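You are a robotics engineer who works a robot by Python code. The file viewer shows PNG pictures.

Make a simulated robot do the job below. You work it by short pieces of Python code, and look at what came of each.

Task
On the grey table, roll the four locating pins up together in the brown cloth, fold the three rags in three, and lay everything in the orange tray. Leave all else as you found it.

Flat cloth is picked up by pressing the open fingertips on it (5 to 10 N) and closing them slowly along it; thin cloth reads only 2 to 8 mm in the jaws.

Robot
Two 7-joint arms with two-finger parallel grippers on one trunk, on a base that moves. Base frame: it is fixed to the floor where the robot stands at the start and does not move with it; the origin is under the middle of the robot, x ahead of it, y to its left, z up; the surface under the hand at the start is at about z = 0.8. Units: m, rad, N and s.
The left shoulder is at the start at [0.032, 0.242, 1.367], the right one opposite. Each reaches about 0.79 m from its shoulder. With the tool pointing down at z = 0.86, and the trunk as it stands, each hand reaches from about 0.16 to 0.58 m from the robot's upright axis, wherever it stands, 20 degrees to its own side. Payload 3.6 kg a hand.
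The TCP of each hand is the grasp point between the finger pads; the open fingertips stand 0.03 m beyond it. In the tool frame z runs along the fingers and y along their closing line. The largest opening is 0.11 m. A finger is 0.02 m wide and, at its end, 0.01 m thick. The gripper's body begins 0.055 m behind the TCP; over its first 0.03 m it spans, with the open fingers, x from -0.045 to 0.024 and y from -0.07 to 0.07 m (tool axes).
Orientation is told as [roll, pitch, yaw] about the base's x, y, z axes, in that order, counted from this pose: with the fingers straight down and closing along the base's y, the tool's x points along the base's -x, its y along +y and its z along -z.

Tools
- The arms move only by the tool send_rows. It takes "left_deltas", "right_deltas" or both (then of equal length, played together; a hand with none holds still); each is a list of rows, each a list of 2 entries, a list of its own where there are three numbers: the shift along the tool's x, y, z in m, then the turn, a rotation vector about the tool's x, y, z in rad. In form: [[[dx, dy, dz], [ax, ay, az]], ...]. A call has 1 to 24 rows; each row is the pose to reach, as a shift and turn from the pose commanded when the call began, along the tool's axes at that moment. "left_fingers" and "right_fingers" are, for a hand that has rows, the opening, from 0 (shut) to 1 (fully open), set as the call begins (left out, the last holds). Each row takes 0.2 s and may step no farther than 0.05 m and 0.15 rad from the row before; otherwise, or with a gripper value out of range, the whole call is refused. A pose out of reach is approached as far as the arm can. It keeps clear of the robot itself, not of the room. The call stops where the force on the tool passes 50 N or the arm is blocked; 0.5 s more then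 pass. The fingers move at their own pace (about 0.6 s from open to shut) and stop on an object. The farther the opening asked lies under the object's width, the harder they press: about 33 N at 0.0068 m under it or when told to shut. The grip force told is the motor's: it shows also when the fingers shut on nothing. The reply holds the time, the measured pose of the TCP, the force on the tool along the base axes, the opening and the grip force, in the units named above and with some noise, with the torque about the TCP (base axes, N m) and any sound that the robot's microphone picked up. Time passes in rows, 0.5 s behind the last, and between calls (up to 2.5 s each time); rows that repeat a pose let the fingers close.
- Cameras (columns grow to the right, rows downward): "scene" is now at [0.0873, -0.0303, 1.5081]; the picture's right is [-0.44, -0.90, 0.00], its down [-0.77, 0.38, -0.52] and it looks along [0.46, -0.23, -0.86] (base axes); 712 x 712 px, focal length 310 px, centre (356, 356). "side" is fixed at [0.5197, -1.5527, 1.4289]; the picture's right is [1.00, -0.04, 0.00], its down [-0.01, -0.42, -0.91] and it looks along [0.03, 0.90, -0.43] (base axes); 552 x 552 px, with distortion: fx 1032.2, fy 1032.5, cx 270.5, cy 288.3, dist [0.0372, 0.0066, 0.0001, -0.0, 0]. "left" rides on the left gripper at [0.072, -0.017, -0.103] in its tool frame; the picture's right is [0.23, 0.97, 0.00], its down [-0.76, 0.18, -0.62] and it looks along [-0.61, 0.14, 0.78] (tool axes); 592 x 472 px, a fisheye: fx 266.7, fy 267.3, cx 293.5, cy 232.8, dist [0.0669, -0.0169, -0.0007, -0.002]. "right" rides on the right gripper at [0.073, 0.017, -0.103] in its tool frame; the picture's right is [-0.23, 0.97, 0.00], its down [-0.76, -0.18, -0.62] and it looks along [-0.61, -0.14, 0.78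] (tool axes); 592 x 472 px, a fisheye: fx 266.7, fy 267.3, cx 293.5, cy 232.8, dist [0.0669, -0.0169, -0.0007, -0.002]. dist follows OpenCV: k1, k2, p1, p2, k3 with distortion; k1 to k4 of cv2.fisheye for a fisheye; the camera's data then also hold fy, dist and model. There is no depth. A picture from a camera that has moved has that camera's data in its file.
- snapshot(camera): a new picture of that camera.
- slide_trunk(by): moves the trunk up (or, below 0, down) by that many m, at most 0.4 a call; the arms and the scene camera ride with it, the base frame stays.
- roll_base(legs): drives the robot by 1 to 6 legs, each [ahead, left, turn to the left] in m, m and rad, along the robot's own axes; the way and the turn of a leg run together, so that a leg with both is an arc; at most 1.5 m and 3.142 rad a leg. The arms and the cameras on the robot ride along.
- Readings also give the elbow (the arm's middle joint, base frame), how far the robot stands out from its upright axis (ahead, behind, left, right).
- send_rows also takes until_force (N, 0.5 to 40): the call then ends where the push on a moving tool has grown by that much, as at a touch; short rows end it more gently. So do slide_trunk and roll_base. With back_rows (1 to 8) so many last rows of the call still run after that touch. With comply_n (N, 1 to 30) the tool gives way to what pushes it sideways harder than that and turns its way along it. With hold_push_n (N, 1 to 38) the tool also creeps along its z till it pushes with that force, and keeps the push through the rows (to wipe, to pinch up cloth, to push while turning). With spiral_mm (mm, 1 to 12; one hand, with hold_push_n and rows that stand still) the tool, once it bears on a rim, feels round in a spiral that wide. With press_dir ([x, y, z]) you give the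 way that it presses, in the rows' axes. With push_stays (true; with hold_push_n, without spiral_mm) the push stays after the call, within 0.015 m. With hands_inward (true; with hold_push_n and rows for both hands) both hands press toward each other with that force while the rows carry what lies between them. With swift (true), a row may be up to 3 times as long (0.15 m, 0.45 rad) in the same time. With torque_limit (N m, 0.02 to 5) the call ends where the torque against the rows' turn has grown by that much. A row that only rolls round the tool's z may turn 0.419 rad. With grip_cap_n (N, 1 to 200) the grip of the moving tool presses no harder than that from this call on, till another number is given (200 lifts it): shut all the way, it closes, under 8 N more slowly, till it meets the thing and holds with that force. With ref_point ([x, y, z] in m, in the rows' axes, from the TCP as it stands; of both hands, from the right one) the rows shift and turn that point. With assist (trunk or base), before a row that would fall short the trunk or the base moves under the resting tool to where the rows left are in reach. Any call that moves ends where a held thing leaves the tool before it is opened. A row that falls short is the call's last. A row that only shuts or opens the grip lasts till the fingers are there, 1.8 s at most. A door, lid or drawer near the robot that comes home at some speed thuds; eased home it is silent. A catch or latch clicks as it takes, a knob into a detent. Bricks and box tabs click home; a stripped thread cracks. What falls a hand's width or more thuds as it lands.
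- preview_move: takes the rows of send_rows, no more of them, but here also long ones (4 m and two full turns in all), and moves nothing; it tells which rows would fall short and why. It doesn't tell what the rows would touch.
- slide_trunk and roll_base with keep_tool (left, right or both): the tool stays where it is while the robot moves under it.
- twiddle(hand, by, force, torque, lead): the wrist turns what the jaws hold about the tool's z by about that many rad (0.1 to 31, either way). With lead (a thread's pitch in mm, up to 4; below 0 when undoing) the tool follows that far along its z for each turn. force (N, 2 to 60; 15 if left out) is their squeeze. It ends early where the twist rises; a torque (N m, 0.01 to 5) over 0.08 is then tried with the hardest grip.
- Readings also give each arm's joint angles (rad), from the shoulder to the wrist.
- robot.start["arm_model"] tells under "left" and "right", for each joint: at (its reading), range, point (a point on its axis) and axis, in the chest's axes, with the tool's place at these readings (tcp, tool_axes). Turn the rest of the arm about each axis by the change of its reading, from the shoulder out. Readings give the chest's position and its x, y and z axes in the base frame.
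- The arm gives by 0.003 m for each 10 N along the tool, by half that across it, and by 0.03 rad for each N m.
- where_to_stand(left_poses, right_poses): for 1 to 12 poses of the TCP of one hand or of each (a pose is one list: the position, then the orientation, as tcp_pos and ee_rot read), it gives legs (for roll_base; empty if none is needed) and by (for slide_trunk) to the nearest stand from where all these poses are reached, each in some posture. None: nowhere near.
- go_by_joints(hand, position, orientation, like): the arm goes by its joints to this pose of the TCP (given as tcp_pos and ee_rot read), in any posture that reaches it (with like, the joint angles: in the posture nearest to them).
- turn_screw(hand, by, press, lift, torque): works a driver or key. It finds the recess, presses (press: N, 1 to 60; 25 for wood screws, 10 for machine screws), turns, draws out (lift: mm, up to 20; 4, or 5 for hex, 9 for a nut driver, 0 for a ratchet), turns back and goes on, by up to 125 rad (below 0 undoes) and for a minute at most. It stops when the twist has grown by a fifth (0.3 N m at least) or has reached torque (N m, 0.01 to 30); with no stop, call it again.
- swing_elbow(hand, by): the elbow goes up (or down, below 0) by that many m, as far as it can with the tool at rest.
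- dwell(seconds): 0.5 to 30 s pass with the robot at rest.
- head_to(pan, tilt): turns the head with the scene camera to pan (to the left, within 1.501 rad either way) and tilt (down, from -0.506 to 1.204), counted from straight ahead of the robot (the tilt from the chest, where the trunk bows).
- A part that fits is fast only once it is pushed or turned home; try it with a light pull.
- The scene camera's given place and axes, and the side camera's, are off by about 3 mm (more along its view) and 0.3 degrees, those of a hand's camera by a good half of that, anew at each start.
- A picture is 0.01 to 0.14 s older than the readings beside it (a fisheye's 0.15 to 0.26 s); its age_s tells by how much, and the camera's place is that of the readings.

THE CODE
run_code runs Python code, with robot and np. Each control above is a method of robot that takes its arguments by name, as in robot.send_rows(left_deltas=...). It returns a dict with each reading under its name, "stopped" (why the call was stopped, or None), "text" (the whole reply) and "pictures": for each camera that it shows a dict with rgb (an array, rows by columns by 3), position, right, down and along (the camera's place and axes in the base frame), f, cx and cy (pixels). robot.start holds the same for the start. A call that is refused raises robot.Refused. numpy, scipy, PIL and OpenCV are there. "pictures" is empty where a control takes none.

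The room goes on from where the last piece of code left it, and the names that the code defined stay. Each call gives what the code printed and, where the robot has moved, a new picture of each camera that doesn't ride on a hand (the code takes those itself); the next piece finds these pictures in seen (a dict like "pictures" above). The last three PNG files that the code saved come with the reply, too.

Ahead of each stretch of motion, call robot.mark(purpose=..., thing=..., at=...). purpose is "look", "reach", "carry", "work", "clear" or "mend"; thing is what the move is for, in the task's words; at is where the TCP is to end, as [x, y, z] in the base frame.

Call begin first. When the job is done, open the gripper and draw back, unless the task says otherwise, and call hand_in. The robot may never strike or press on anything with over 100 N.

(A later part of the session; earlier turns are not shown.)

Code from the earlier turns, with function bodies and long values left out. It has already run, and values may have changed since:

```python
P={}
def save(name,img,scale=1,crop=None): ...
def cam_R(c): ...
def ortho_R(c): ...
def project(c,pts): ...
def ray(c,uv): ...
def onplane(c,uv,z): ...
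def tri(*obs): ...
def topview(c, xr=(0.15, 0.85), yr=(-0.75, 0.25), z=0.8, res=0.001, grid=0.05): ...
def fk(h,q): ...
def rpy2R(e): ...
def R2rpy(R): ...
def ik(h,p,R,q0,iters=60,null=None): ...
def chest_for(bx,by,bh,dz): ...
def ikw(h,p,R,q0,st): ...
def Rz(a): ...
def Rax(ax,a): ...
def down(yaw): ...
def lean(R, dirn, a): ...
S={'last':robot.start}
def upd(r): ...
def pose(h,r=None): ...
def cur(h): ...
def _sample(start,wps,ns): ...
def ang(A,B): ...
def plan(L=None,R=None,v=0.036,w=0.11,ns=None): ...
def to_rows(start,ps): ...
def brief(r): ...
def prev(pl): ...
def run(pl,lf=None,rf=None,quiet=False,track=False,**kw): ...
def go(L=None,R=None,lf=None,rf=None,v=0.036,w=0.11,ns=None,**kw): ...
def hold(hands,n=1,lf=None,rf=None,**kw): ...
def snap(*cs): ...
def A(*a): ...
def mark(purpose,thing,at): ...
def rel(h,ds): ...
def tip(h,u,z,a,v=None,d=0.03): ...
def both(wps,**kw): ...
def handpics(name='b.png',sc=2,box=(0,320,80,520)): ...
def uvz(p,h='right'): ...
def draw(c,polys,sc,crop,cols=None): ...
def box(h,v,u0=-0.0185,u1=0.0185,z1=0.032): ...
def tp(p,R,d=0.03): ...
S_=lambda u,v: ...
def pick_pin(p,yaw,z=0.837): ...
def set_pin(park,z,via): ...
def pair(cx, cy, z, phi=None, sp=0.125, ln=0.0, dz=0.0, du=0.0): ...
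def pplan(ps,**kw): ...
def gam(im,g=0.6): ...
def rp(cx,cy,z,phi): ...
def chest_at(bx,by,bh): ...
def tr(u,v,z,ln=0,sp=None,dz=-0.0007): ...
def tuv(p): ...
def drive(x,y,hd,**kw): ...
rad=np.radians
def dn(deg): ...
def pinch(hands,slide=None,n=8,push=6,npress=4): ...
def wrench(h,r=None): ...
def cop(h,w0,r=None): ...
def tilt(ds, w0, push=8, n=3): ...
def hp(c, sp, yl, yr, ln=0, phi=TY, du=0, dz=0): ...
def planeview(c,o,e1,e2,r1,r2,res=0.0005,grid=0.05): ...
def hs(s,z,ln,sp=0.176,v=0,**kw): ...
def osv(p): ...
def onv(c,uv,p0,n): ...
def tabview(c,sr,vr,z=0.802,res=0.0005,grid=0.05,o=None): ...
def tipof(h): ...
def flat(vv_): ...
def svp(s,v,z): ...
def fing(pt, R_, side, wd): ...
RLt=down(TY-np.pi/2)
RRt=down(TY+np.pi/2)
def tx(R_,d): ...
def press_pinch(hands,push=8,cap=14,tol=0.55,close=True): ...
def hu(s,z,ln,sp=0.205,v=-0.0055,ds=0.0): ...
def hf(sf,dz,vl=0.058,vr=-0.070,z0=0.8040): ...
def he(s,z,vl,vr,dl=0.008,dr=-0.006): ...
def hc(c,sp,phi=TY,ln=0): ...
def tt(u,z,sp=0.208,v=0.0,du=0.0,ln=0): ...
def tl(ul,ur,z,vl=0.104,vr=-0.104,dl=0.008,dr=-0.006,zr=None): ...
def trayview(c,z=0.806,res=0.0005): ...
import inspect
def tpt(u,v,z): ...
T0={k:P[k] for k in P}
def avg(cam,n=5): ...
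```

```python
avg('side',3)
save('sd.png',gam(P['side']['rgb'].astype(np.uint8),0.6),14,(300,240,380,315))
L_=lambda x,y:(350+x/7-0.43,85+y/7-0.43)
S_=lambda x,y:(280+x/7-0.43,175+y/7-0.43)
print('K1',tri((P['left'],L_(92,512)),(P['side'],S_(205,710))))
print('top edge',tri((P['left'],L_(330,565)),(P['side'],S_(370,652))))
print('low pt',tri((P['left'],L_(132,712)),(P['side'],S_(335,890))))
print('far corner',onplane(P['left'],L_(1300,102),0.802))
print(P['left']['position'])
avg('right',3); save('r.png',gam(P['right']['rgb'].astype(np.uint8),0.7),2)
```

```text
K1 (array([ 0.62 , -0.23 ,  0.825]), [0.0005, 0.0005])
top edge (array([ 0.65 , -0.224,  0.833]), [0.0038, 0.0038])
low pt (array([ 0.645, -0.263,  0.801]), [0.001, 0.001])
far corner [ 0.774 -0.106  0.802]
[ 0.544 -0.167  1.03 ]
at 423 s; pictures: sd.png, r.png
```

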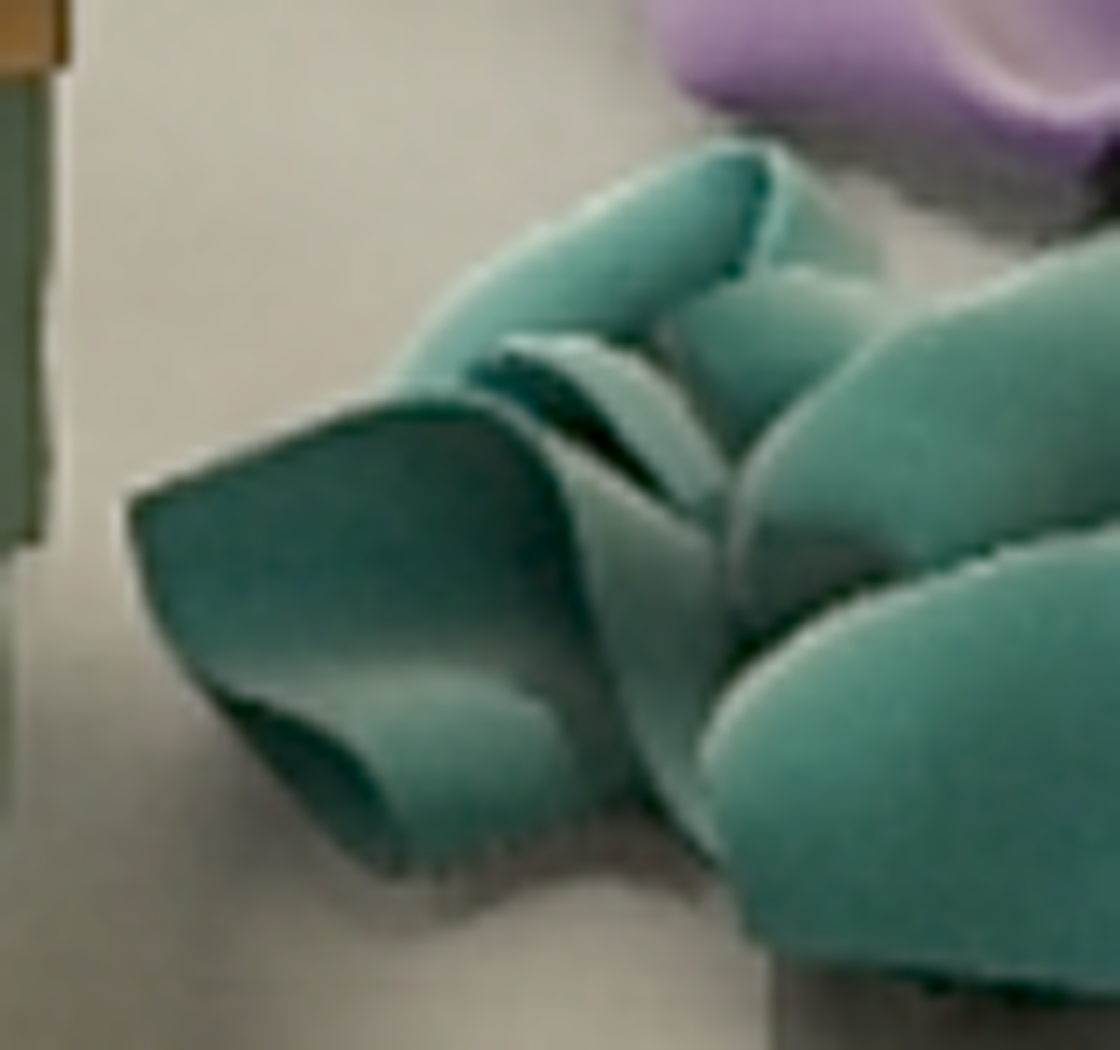

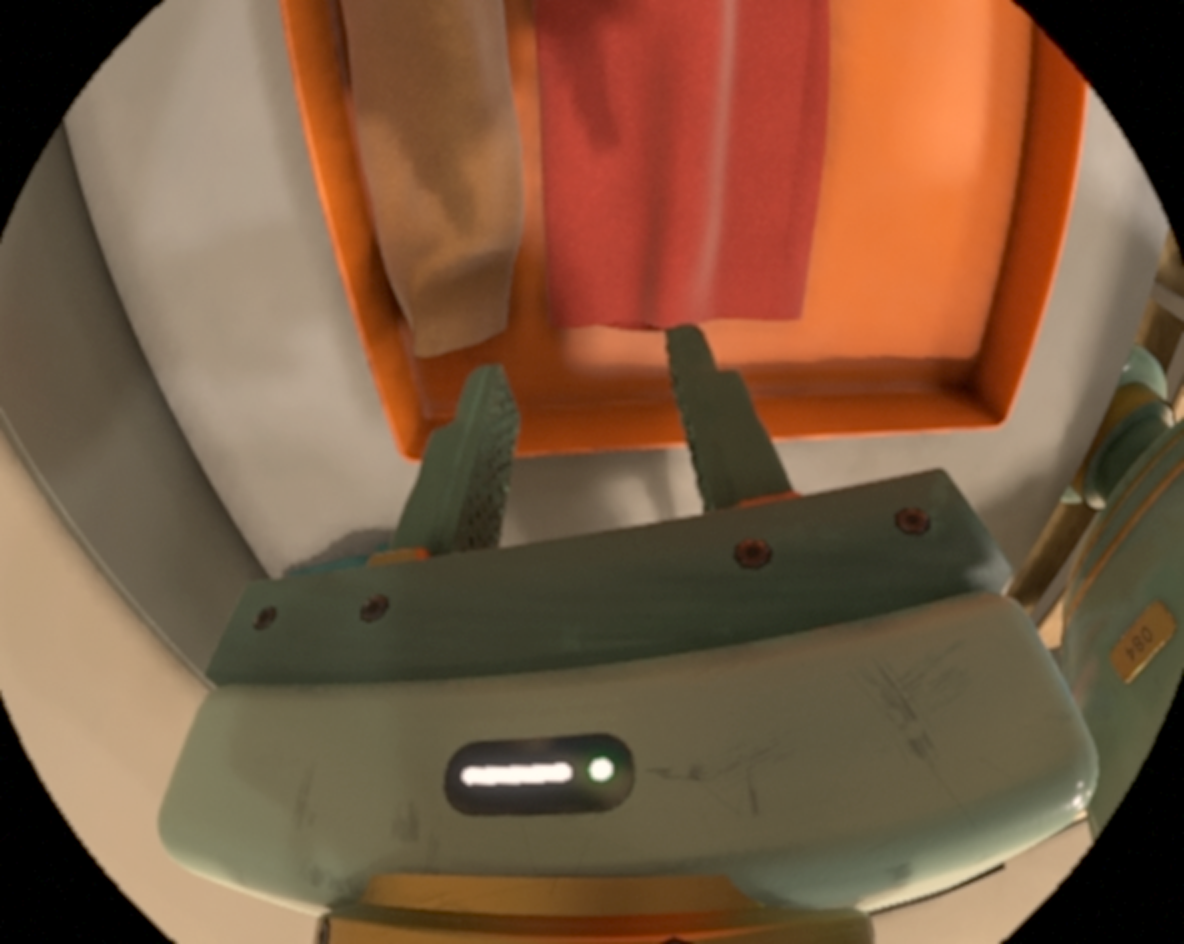

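```python
def frame(zd,xh):
    zd=np.array(zd,float); zd/=np.linalg.norm(zd); x=np.array(xh,float); x-=zd*(x@zd); x/=np.linalg.norm(x)
    return np.stack([x,np.cross(zd,x),zd],1)
def dirv(az,dn_): return A(np.cos(rad(dn_))*np.cos(rad(az)),np.cos(rad(dn_))*np.sin(rad(az)),-np.sin(rad(dn_)))
RK=frame(dirv(-6,36),A(0,0.08,1))
print(RK)
tipK=A(0.642,-0.232,0.821)
pre=tp(tipK-0.06*RK[:,2],RK)
pl=plan(L=[pre]); rr=prev(pl)
st=(np.array(S['last']['chest position']),np.array(S['last']['chest axes']).T)
q=np.array(S['last']['left_joint angles'])
for p,R_ in pl['left']:
    q,e,el=ikw('left',p,R_,q,st); print(np.round(p,3),np.round(q,2),np.round(e,4),np.round(el,2))
print([ (j['range']) for j in robot.start['arm_model']['left']['joints']] if 'joints' in robot.start['arm_model']['left'] else robot.start['arm_model']['left'])
```

```text
[[ 0.592 -0.046  0.805]
 [ 0.037 -0.996 -0.085]
 [ 0.805  0.08  -0.588]]
preview n=17: every row is in reach
[ 0.563 -0.238  0.923] [ 1.64  0.29 -1.83  1.62  1.96 -1.57  0.36] 0.0 [0.5  0.03 1.19]
[ 0.563 -0.237  0.921] [ 1.65  0.27 -1.85  1.63  1.93 -1.59  0.34] 0.0 [0.5  0.02 1.19]
[ 0.564 -0.237  0.919] [ 1.65  0.26 -1.86  1.65  1.88 -1.61  0.31] 0.0 [0.5  0.02 1.19]
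[ 0.564 -0.236  0.916] [ 1.65  0.24 -1.89  1.67  1.83 -1.63  0.28] 0.0 [0.5  0.02 1.19]
[ 0.564 -0.235  0.912] [ 1.65  0.23 -1.91  1.7   1.77 -1.65  0.25] 0.0 [0.5  0.01 1.19]
[ 0.565 -0.234  0.909] [ 1.66  0.21 -1.94  1.73  1.69 -1.67  0.22] 0.0 [0.5  0.01 1.19]
[ 0.565 -0.233  0.905] [ 1.65  0.2  -1.97  1.76  1.62 -1.69  0.18] 0.0 [0.5  0.   1.19]
[ 0.566 -0.232  0.901] [ 1.65  0.19 -2.    1.79  1.53 -1.71  0.14] 0.0 [ 0.5  -0.    1.19]
[ 0.567 -0.231  0.897] [ 1.65  0.18 -2.04  1.82  1.44 -1.73  0.1 ] 0.0 [ 0.5  -0.    1.19]
[ 0.567 -0.23   0.893] [ 1.64  0.17 -2.08  1.86  1.35 -1.74  0.06] 0.0 [ 0.5  -0.    1.19]
[ 0.568 -0.229  0.889] [ 1.64  0.17 -2.13  1.88  1.25 -1.75  0.02] 0.0 [ 0.5  -0.01  1.18]
[ 0.568 -0.228  0.886] [ 1.63  0.16 -2.17  1.91  1.16 -1.76 -0.03] 0.0 [ 0.5  -0.01  1.18]
[ 0.568 -0.227  0.882] [ 1.63  0.16 -2.21  1.92  1.07 -1.76 -0.07] 0.0 [ 0.5  -0.01  1.18]
[ 0.569 -0.226  0.879] [ 1.63  0.16 -2.26  1.94  0.99 -1.75 -0.11] 0.0 [ 0.5  -0.01  1.18]
[ 0.569 -0.225  0.877] [ 1.63  0.16 -2.29  1.95  0.92 -1.75 -0.14] 0.0 [ 0.5  -0.01  1.18]
[ 0.569 -0.225  0.875] [ 1.63  0.15 -2.32  1.95  0.87 -1.74 -0.16] 0.0 [ 0.5  -0.01  1.18]
[ 0.57  -0.224  0.874] [ 1.63  0.15 -2.35  1.96  0.83 -1.73 -0.17] 0.0 [ 0.5  -0.01  1.18]
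{'at': [1.08559, 0.17017, -1.40918, 1.77011, 1.82527, -2.14292, 2.2602], 'range': [[-1.15192, 2.96706], [-0.40143, 2.56563], [-2.56563, 2.56563], [0.03491, 2.51327], [-2.86234, 2.86234], [-2.86234, 2.86234], [-3.00197, 3.00197]], 'point': [[0.0195, 0.1738, 0.0002], [0.0195, 0.2418, 0.0002], [0.1011, 0.2577, -0.0428], [0.298, 0.2663, -0.1412], [0.3285, 0.1745, -0.1398], [0.3374, -0.0187, -0.1096], [0.339, -0.0186, -0.1645]], 'axis': [[0.0, -1.0, 0.0001], [0.4661, 0.0001, 0.8847], [-0.8719, -0.1693, 0.4594], [-0.4359, -0.1587, -0.8859], [-0.0459, 0.987, -0.1542], [-0.6811, 0.5505, 0.4827], [-0.0284, -0.003, 0.9996]], 'slides': [False, False, False, False, False, False, False], 'tcp': [0.3428, -0.0182, -0.2995], 'tool_axes': [[-0.9996, 0.0019, -0.0284], [0.0018, 1.0, 0.003], [0.0284, 0.003, -0.9996]]}
at 423 s; pictures: scene, side
```

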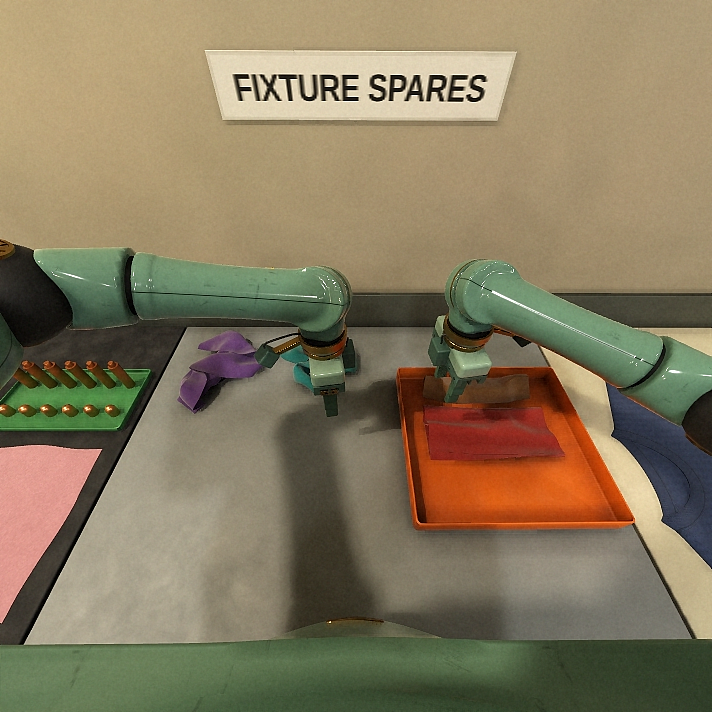

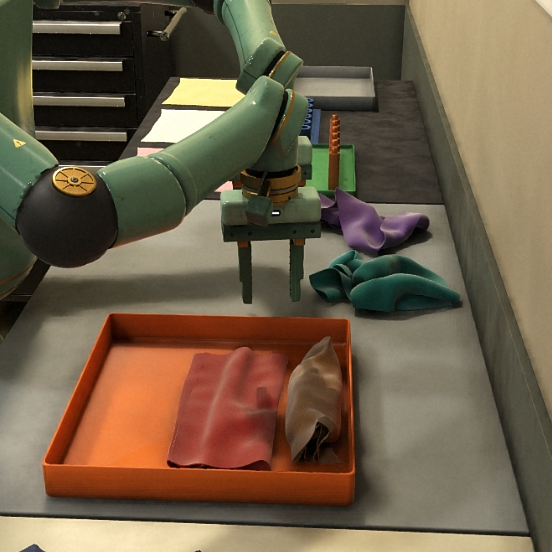

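```python
mark('reach','teal rag',tp(tipK,RK)[0])
r=go([pre],None,lf=0.028,w=0.135)
avg('left',4)
im=gam(P['left']['rgb'].astype(np.uint8),0.75).copy()
save('l.png',im,5,(170,60,430,280))
print(project(P['left'],np.array([A(0.62,-0.23,0.825),tipK])))
```

```text
t=426.9 stop=None
 l p=[0.5699, -0.2247, 0.8736] rpy=[ 0.136  0.932 -3.079] F=[ 1.9 -0.8 -1.3] w=0.0294 g=0.0 q=[ 1.53  0.24 -2.22  1.96  0.78 -1.78 -0.3 ] el=[0.49 0.02 1.15]
 r p=[0.5582, -0.4451, 0.9259] rpy=[-0.002  0.     1.628] F=[-0.2  0.   0.1] w=0.0455 g=0.0 q=[ 1.16  0.6  -1.17  1.75  1.88 -2.13  0.04] el=[ 0.37 -0.66  1.09]
  left joints allow a turn about the tool's z of: [2.967, -5.061] (wall 4s)
[[289.356 174.876]
 [293.37  152.134]]
at 427 s; pictures: scene, side, l.png
```

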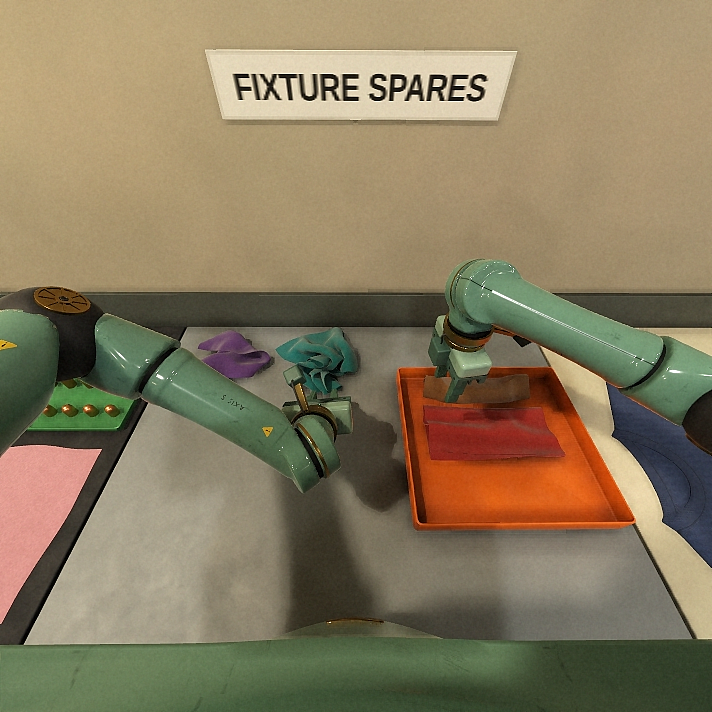

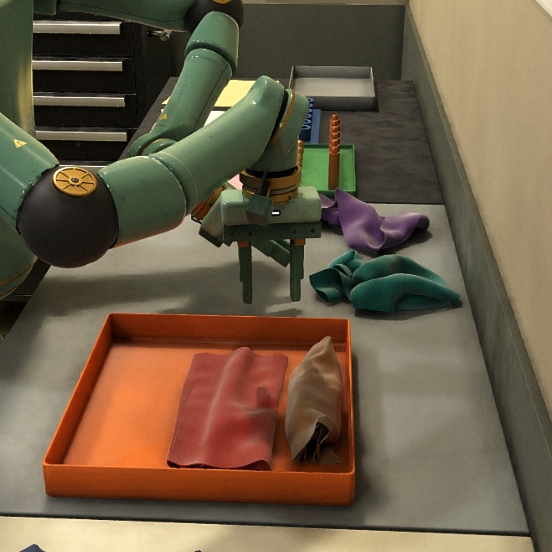

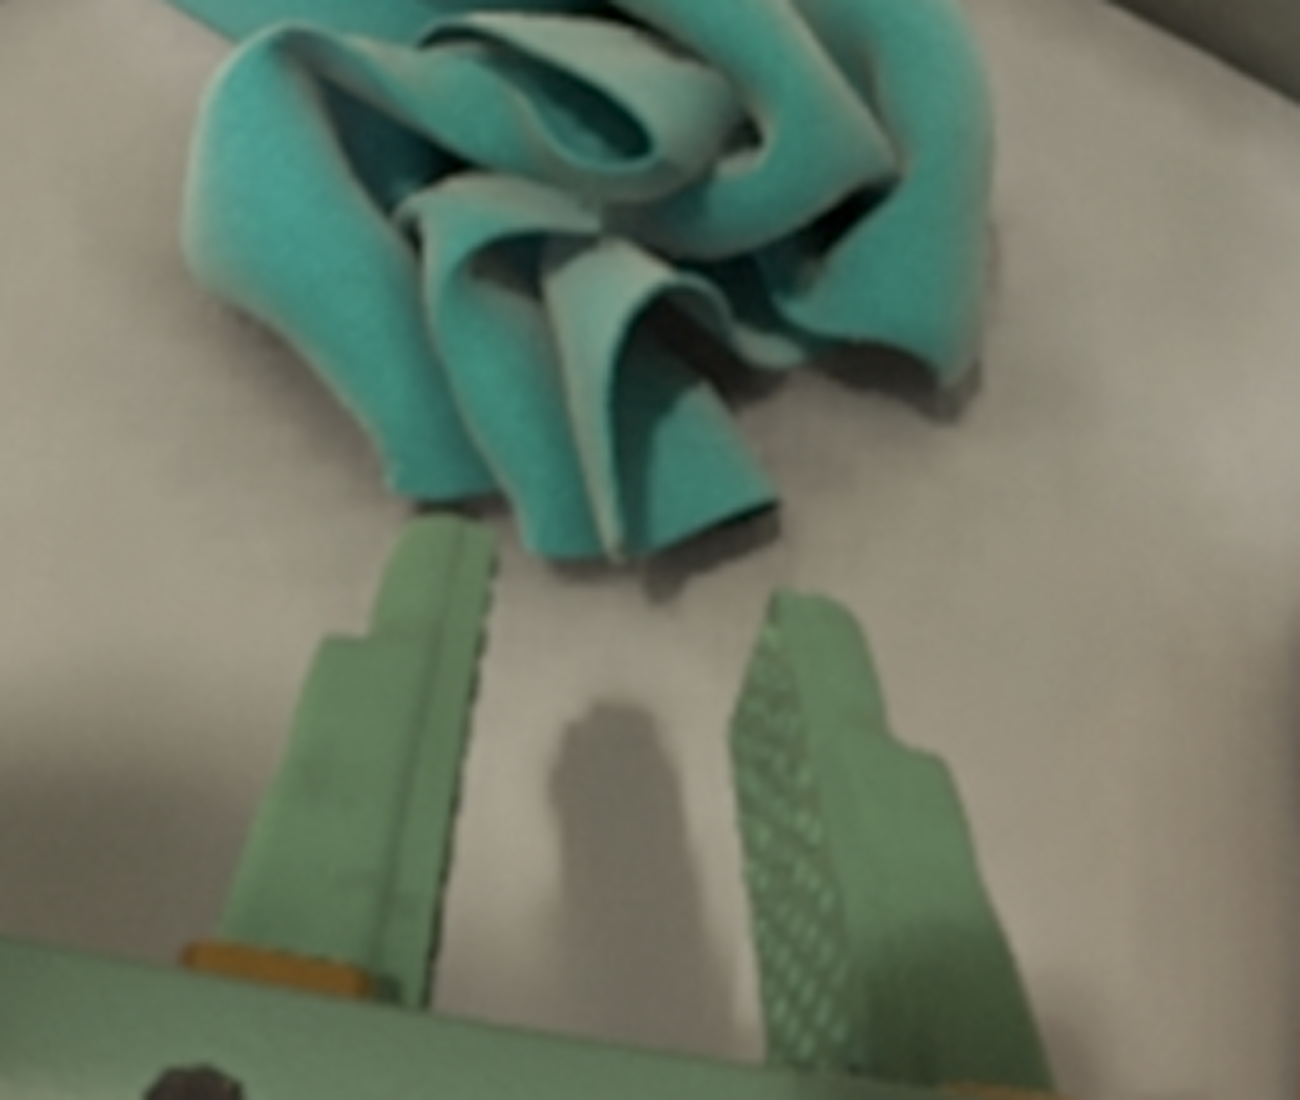

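```python
N_=lambda x,y:(170+x/5-0.4,60+y/5-0.4)
print('K1',tri((P['left'],N_(618,562)),(T0['left'],L_(92,512)),(P['side'],S_(205,710))), tri((P['left'],N_(618,562)),(T0['left'],L_(92,512))))
print('frill near end',tri((P['left'],N_(535,556)),(T0['left'],L_(125,410))))
print('frill far',tri((P['left'],N_(400,212)),(T0['left'],L_(608,348))))
print('right tube',tri((P['left'],N_(778,500)),(T0['left'],L_(132,712))))
print('cone base',tri((P['left'],N_(542,265)),(T0['left'],L_(480,515))))
def match_curve(cA,ptsA,cB,curveB):
    cb=np.array(curveB,float); t=np.linspace(0,len(cb)-1,200); cb=np.stack([np.interp(t,np.arange(len(cb)),cb[:,i]) for i in (0,1)],1)
    for a in ptsA:
        best=min((tri((cA,a),(cB,b)) for b in cb),key=lambda o:o[1][0]); print(np.round(best[0],4),best[1])
print('frill edge'); match_curve(P['left'],[N_(510,490),N_(470,420),N_(440,350),N_(425,280)],T0['left'],[L_(125,410),L_(200,408),L_(280,378),L_(400,362),L_(480,370),L_(570,390)])
print('top edge'); match_curve(P['left'],[N_(610,480),N_(608,400),N_(625,325),N_(670,285)],T0['left'],[L_(92,512),L_(200,530),L_(300,555),L_(360,600),L_(400,660),L_(405,700)])
```

```text
K1 (array([ 0.62 , -0.231,  0.826]), [0.0021, 0.0019, 0.0003]) (array([ 0.618, -0.229,  0.832]), [0.0019, 0.0019])
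frill near end (array([ 0.618, -0.218,  0.828]), [0.0022, 0.0022])
frill far (array([ 0.666, -0.19 ,  0.835]), [0.0032, 0.0032])
right tube (array([ 0.632, -0.251,  0.834]), [0.0021, 0.0021])
cone base (array([ 0.657, -0.211,  0.842]), [0.0023, 0.0023])
frill edge
[ 1.079 -0.305  0.069] [0.0001, 0.0001]
[ 0.755 -0.221  0.652] [0.0, 0.0]
[ 0.698 -0.204  0.763] [0.0, 0.0]
[ 0.683 -0.198  0.802] [0.0004, 0.0004]
top edge
[ 0.662 -0.238  0.784] [0.0, 0.0]
[ 0.656 -0.23   0.816] [0.0, 0.0]
[ 0.651 -0.226  0.842] [0.0, 0.0]
[ 0.654 -0.23   0.85 ] [0.0, 0.0]
at 427 s; pictures: none, as the robot has not moved
```

```python
tipK=A(0.641,-0.2355,0.823)
mark('reach','teal rag',tp(tipK,RK)[0])
r=go([tp(tipK-0.025*RK[:,2],RK),tp(tipK,RK)],None,ns=[2,2])
avg('left',3); snap('side')
save('l.png',gam(P['left']['rgb'].astype(np.uint8),0.75),5,(170,90,430,300))
save('sd.png',gam(P['side']['rgb'],0.6),10,(280,225,390,315))
```

```text
t=428.6 stop=None
 l p=[0.617, -0.2334, 0.8409] rpy=[ 0.139  0.932 -3.075] F=[ 1.7 -0.6 -1.2] w=0.0294 g=0.0 q=[ 1.46  0.22 -2.2   1.72  0.66 -1.55 -0.45] el=[0.49 0.01 1.13]
 r p=[0.5579, -0.4452, 0.9259] rpy=[-0.002  0.     1.628] F=[-0.3  0.   0. ] w=0.0455 g=0.2 q=[ 1.16  0.6  -1.17  1.75  1.88 -2.13  0.04] el=[ 0.37 -0.66  1.09]
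  left joints allow a turn about the tool's z of: [2.793, -5.061] (wall 3s)
at 429 s; pictures: scene, side, l.png, sd.png
```

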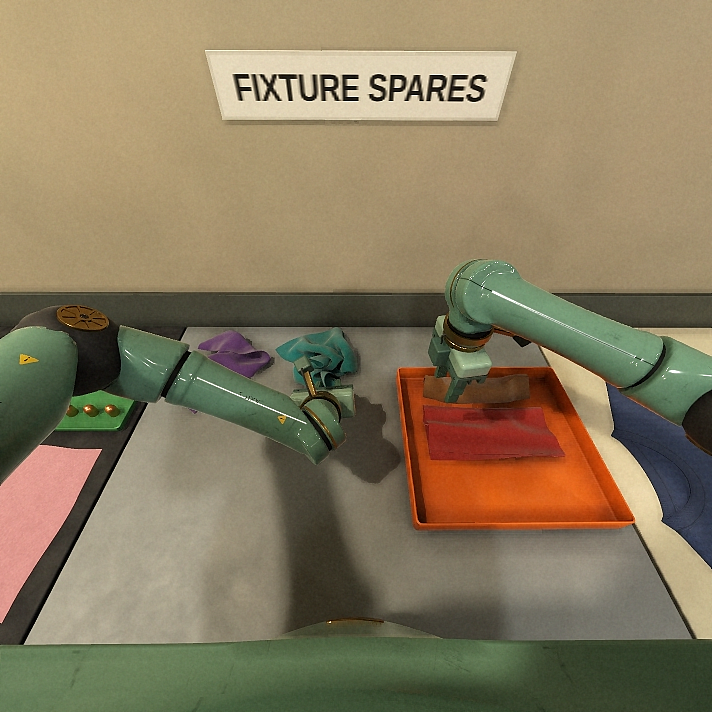

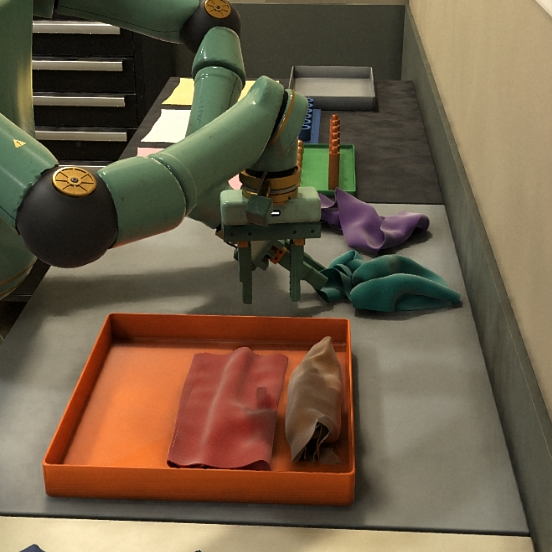

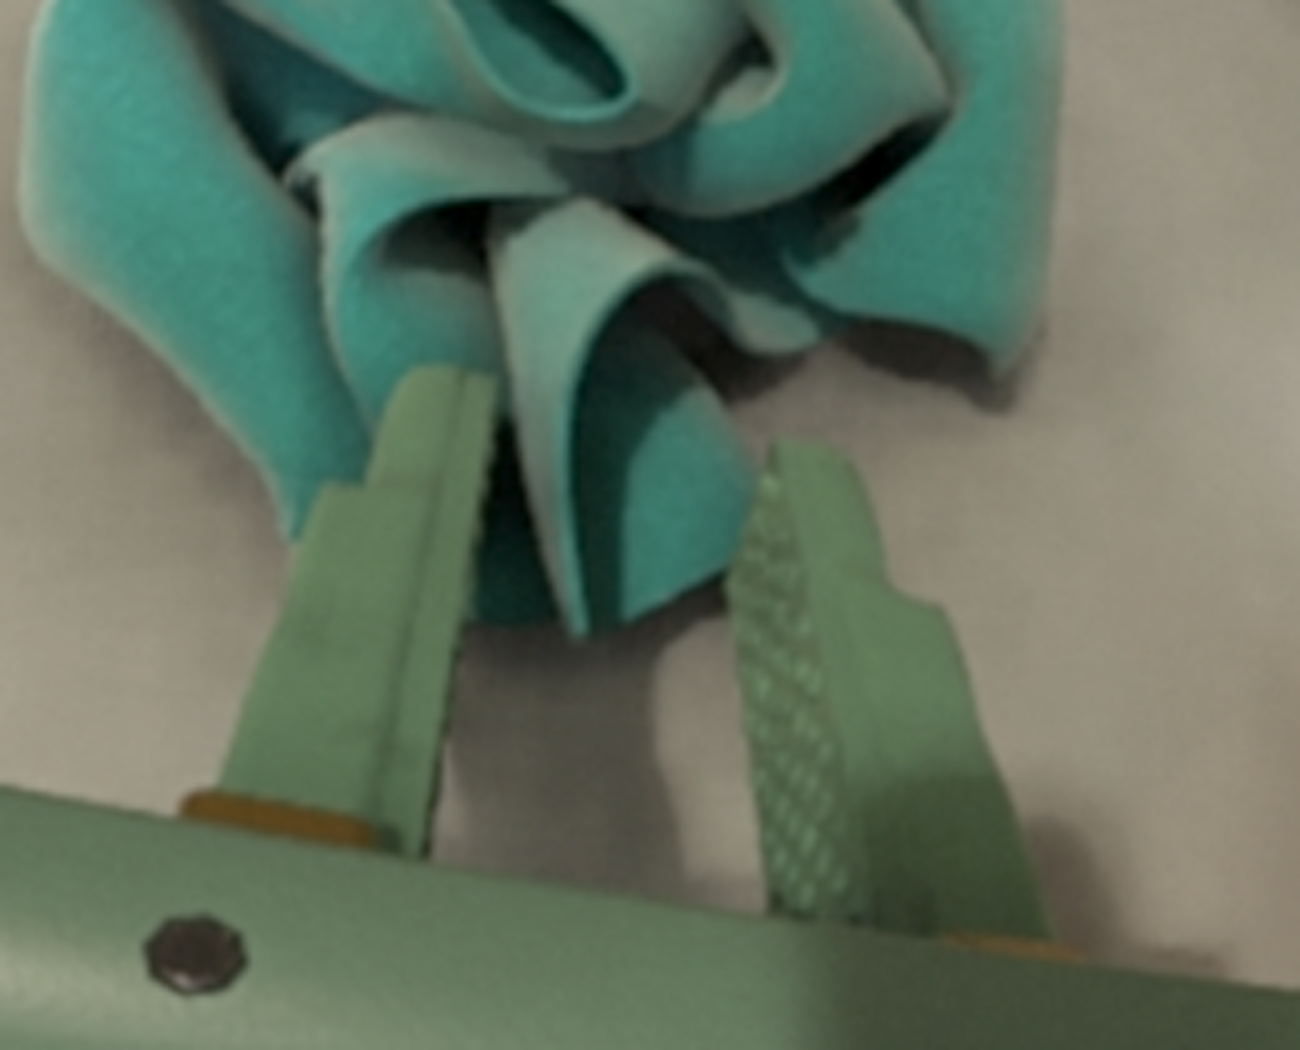

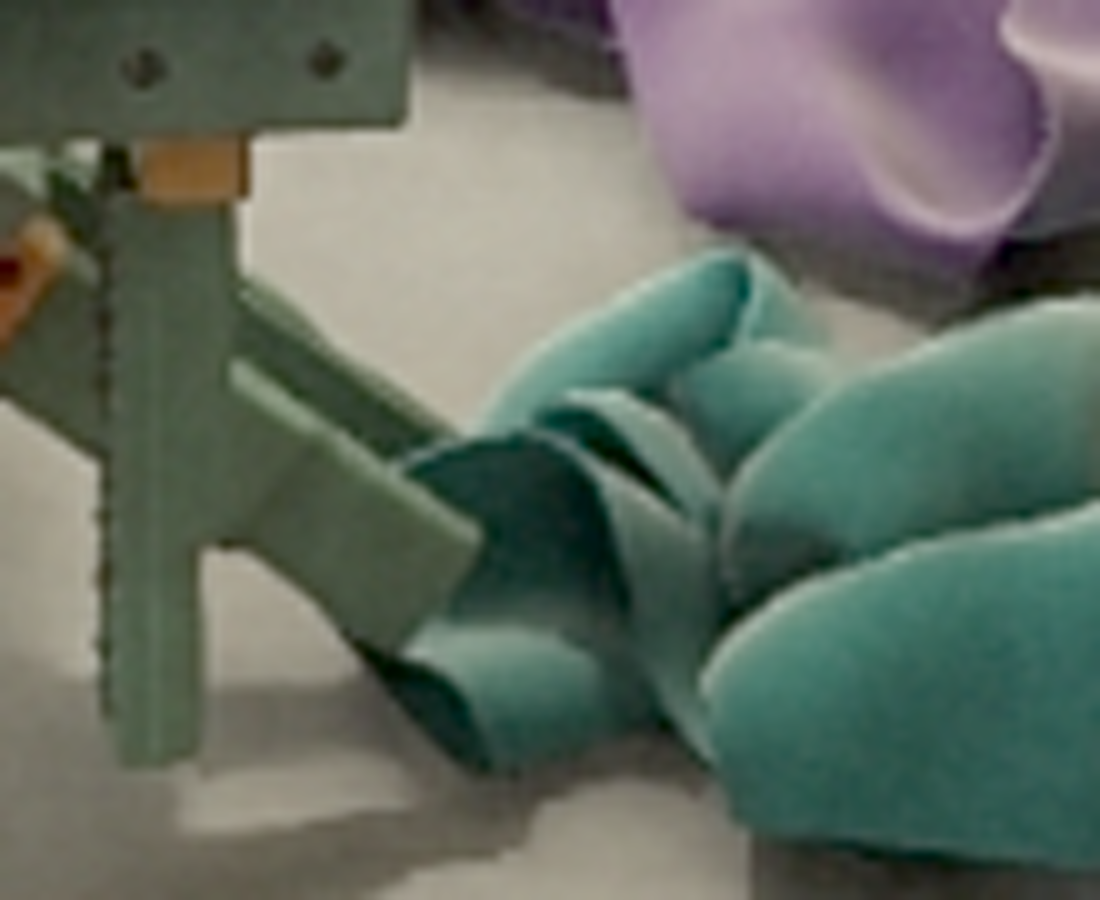

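```python
r=hold(['left'],1,lf=0,grip_cap_n=20)
avg('left',2); save('l.png',gam(P['left']['rgb'].astype(np.uint8),0.75),4,(170,90,430,300))
RH=frame(dirv(-15,50),A(1,-0.27,0.3))
Lw=[(A(0.625,-0.232,0.90),RK),(A(0.62,-0.20,1.08),frame(dirv(-10,44),A(0.5,0,1))),(A(0.575,-0.15,1.265),RH)]
RRd=lambda az,dn_: frame(dirv(az,dn_),A(0,0,-1))
pR0=cur('right')
Rw=[(A(0.55,-0.444,0.935),RRd(88,82)),(A(0.51,-0.425,0.975),RRd(78,58)),(A(0.47,-0.40,1.02),RRd(65,35))]
pl=plan(Lw,Rw,v=0.04); rr=prev(pl)
```

```text
t=430.8 stop=None
 l p=[0.6169, -0.2343, 0.8405] rpy=[ 0.138  0.934 -3.077] F=[ 2.  -0.6 -1.1] w=0.0024 g=20.8 q=[ 1.46  0.22 -2.2   1.71  0.65 -1.55 -0.45] el=[0.49 0.01 1.13]
 r p=[0.5579, -0.4452, 0.9259] rpy=[-0.002  0.     1.628] F=[-0.4  0.   0.1] w=0.0455 g=0.1 q=[ 1.16  0.6  -1.17  1.75  1.88 -2.13  0.04] el=[ 0.37 -0.66  1.09]
  left joints allow a turn about the tool's z of: [2.793, -5.061] (wall 7s)
preview n=12: every row is in reach
at 431 s; pictures: scene, side, l.png
```

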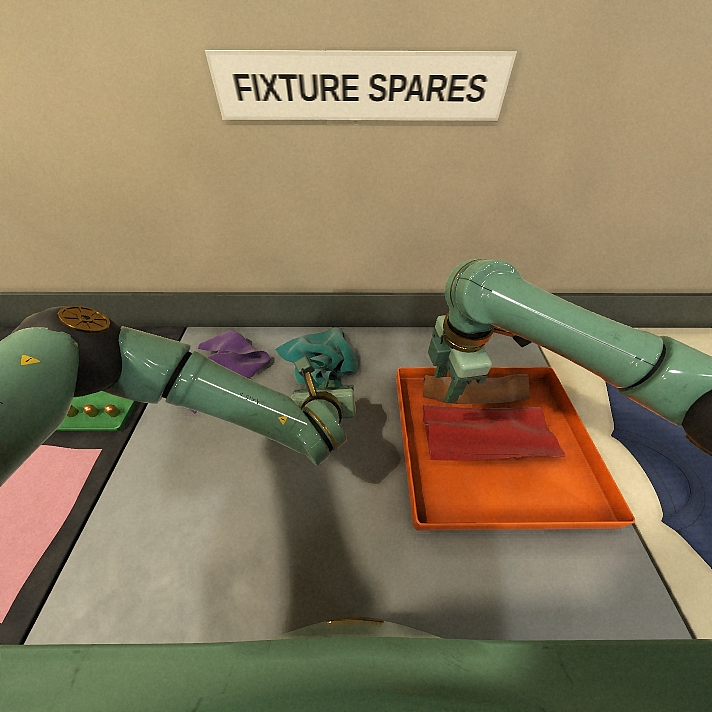

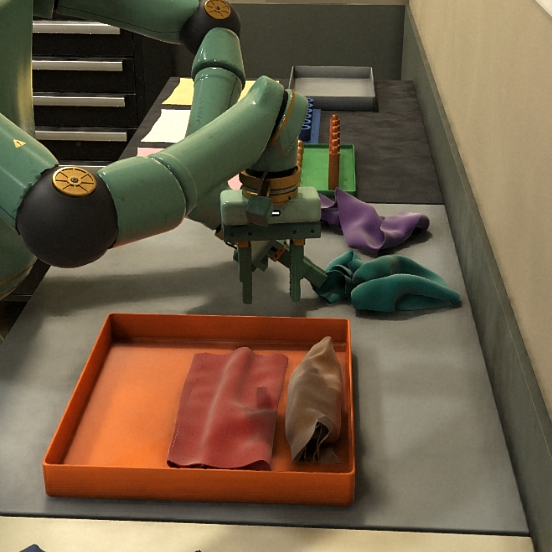

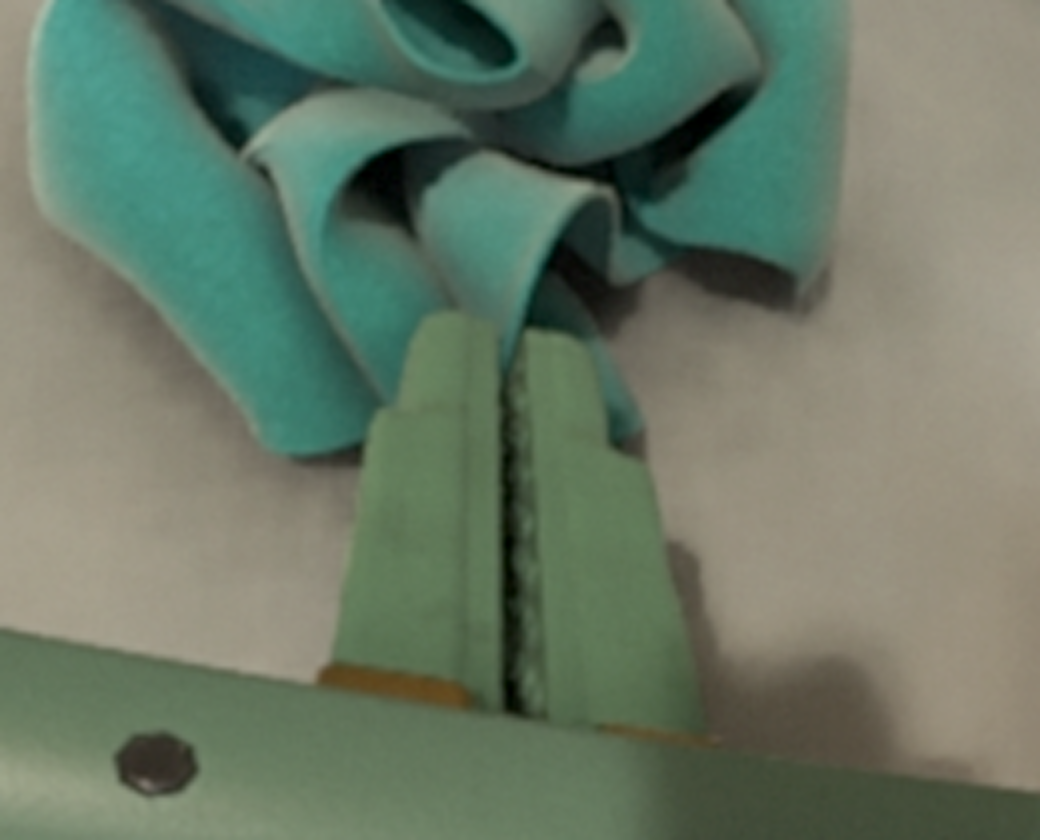

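```python
mark('carry','teal rag',Lw[-1][0])
pl=plan(Lw,Rw,v=0.034)
r=run(pl)
snap('scene','side','left','right')
save('sd.png',gam(P['side']['rgb'],0.7),3,(160,0,440,340))
save('r.png',gam(P['right']['rgb'],0.7),2)
save('l.png',gam(P['left']['rgb'],0.7),2)
```

```text
t=434.0 stop=None
 l p=[0.5736, -0.1507, 1.2654] rpy=[-0.002  0.7    2.875] F=[ 1.7 -0.2 -0.8] w=0.0024 g=20.6 q=[ 2.44  0.72 -1.73  2.09  2.04 -1.6  -1.44] el=[0.39 0.16 1.38]
 r p=[0.4699, -0.4, 1.0213] rpy=[-0.002 -0.958  1.14 ] F=[ 0.2 -0.2  0.1] w=0.0455 g=0.0 q=[ 0.51  0.97 -0.54  2.37  1.66 -1.14  0.04] el=[ 0.21 -0.74  1.05]
  left joints allow a turn about the tool's z of: [1.745, -4.712] | right joints allow a turn about the tool's z of: [2.967, -2.967] (wall 17s)
at 435 s; pictures: scene, side, sd.png, r.png, l.png
```

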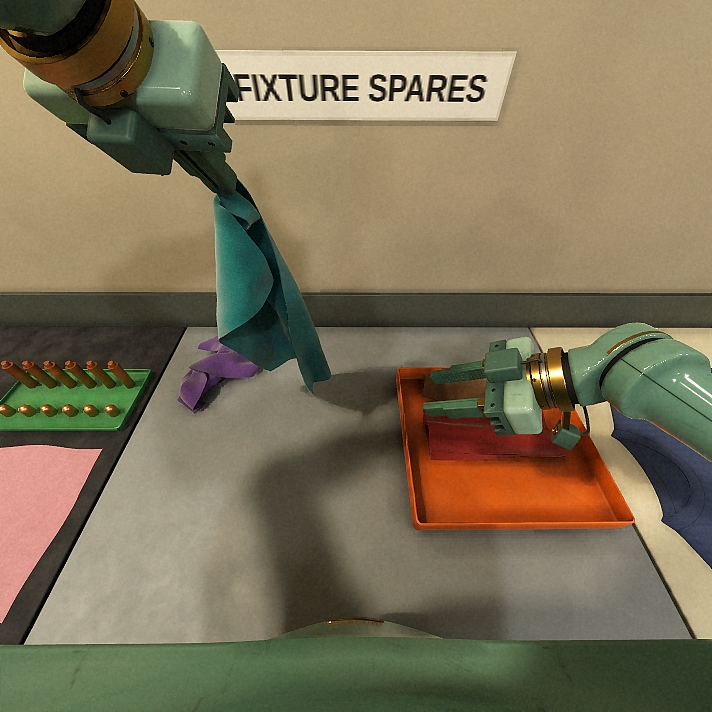

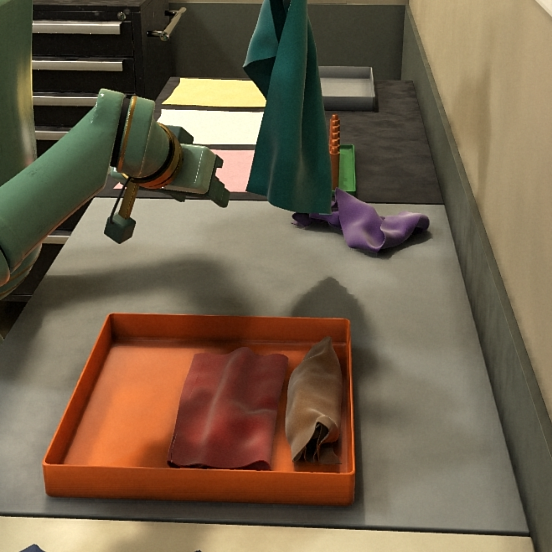

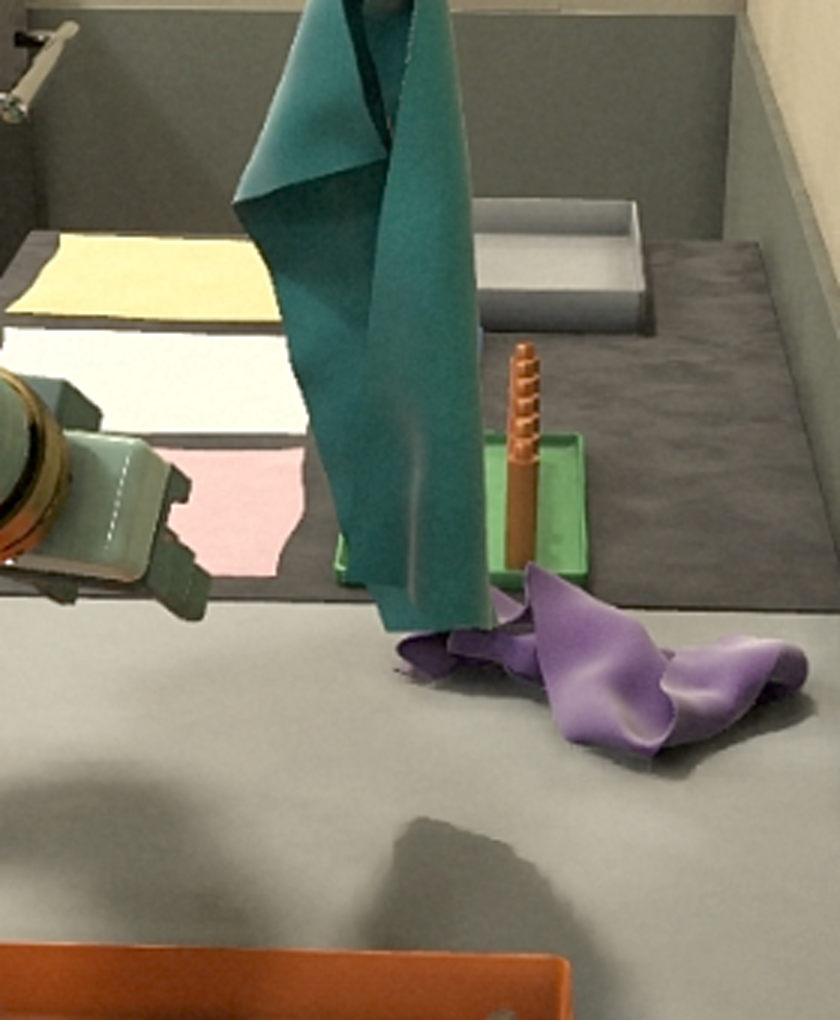

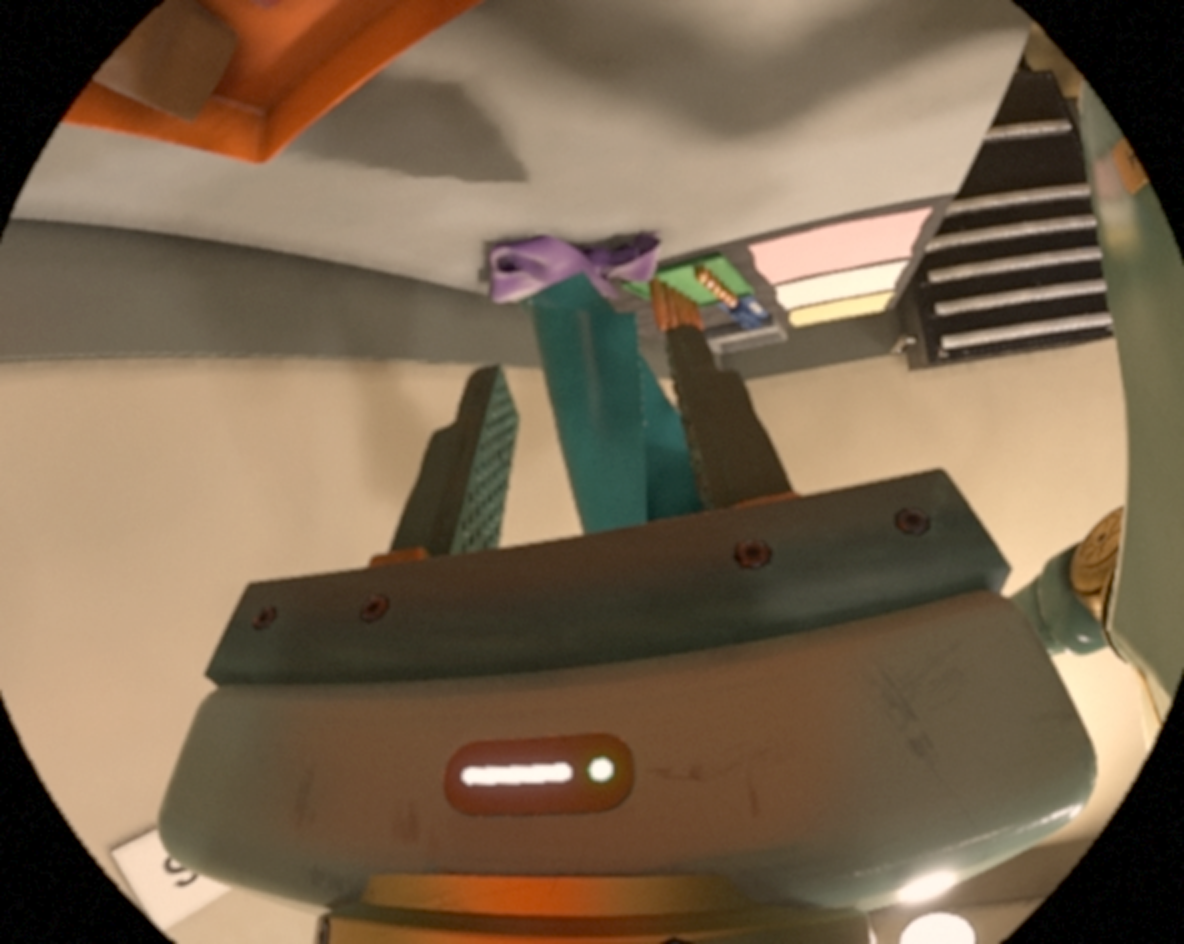

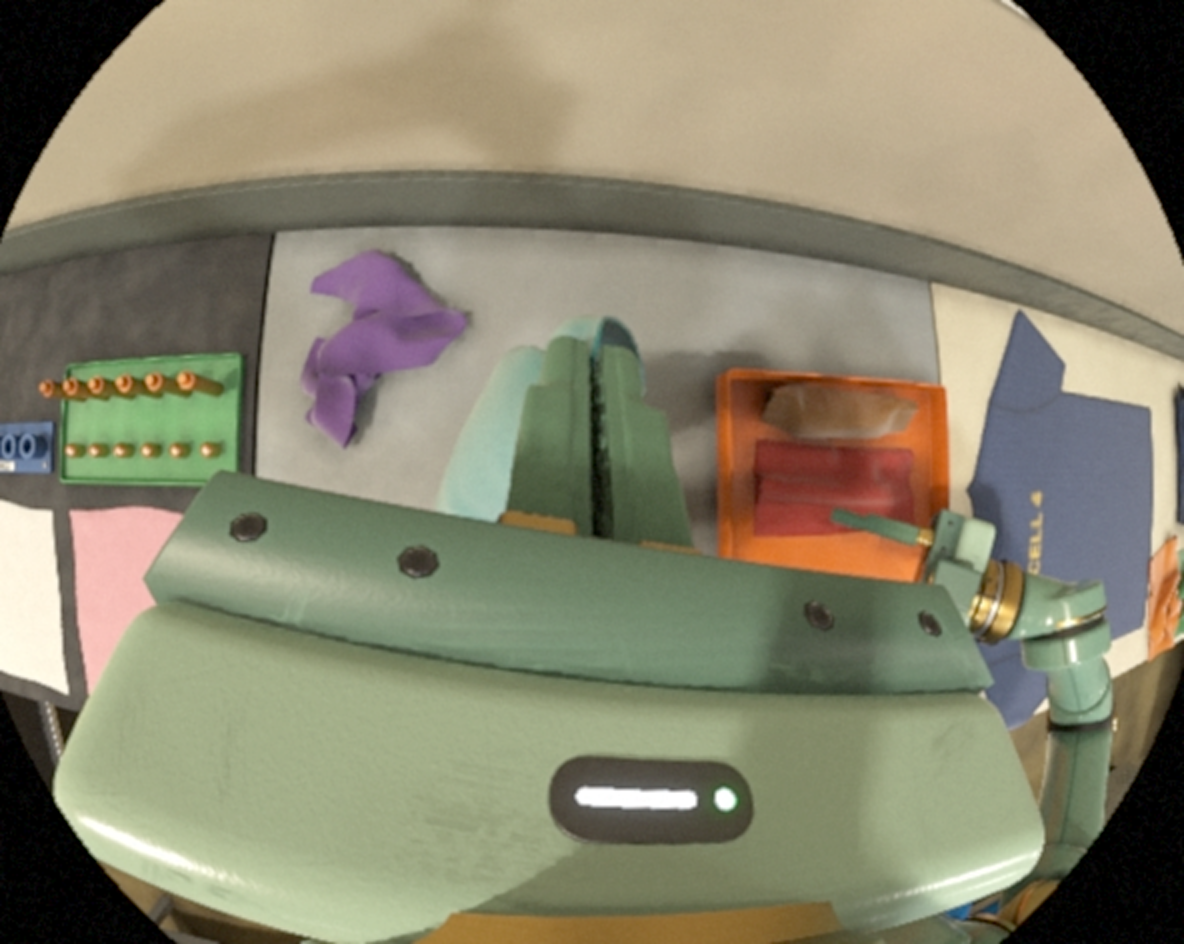

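```python
PU0=P['left']
avg('scene',3); avg('side',3); avg('right',3)
u8=lambda c,g=0.7: gam(P[c]['rgb'].astype(np.uint8),g)
save('sc.png',u8('scene',0.6),5,(180,150,360,410))
save('sd.png',u8('side',0.6),5,(220,0,360,230))
save('r.png',u8('right',0.6),6,(230,110,390,290))
```

```text
at 438 s; pictures: sc.png, sd.png, r.png
```

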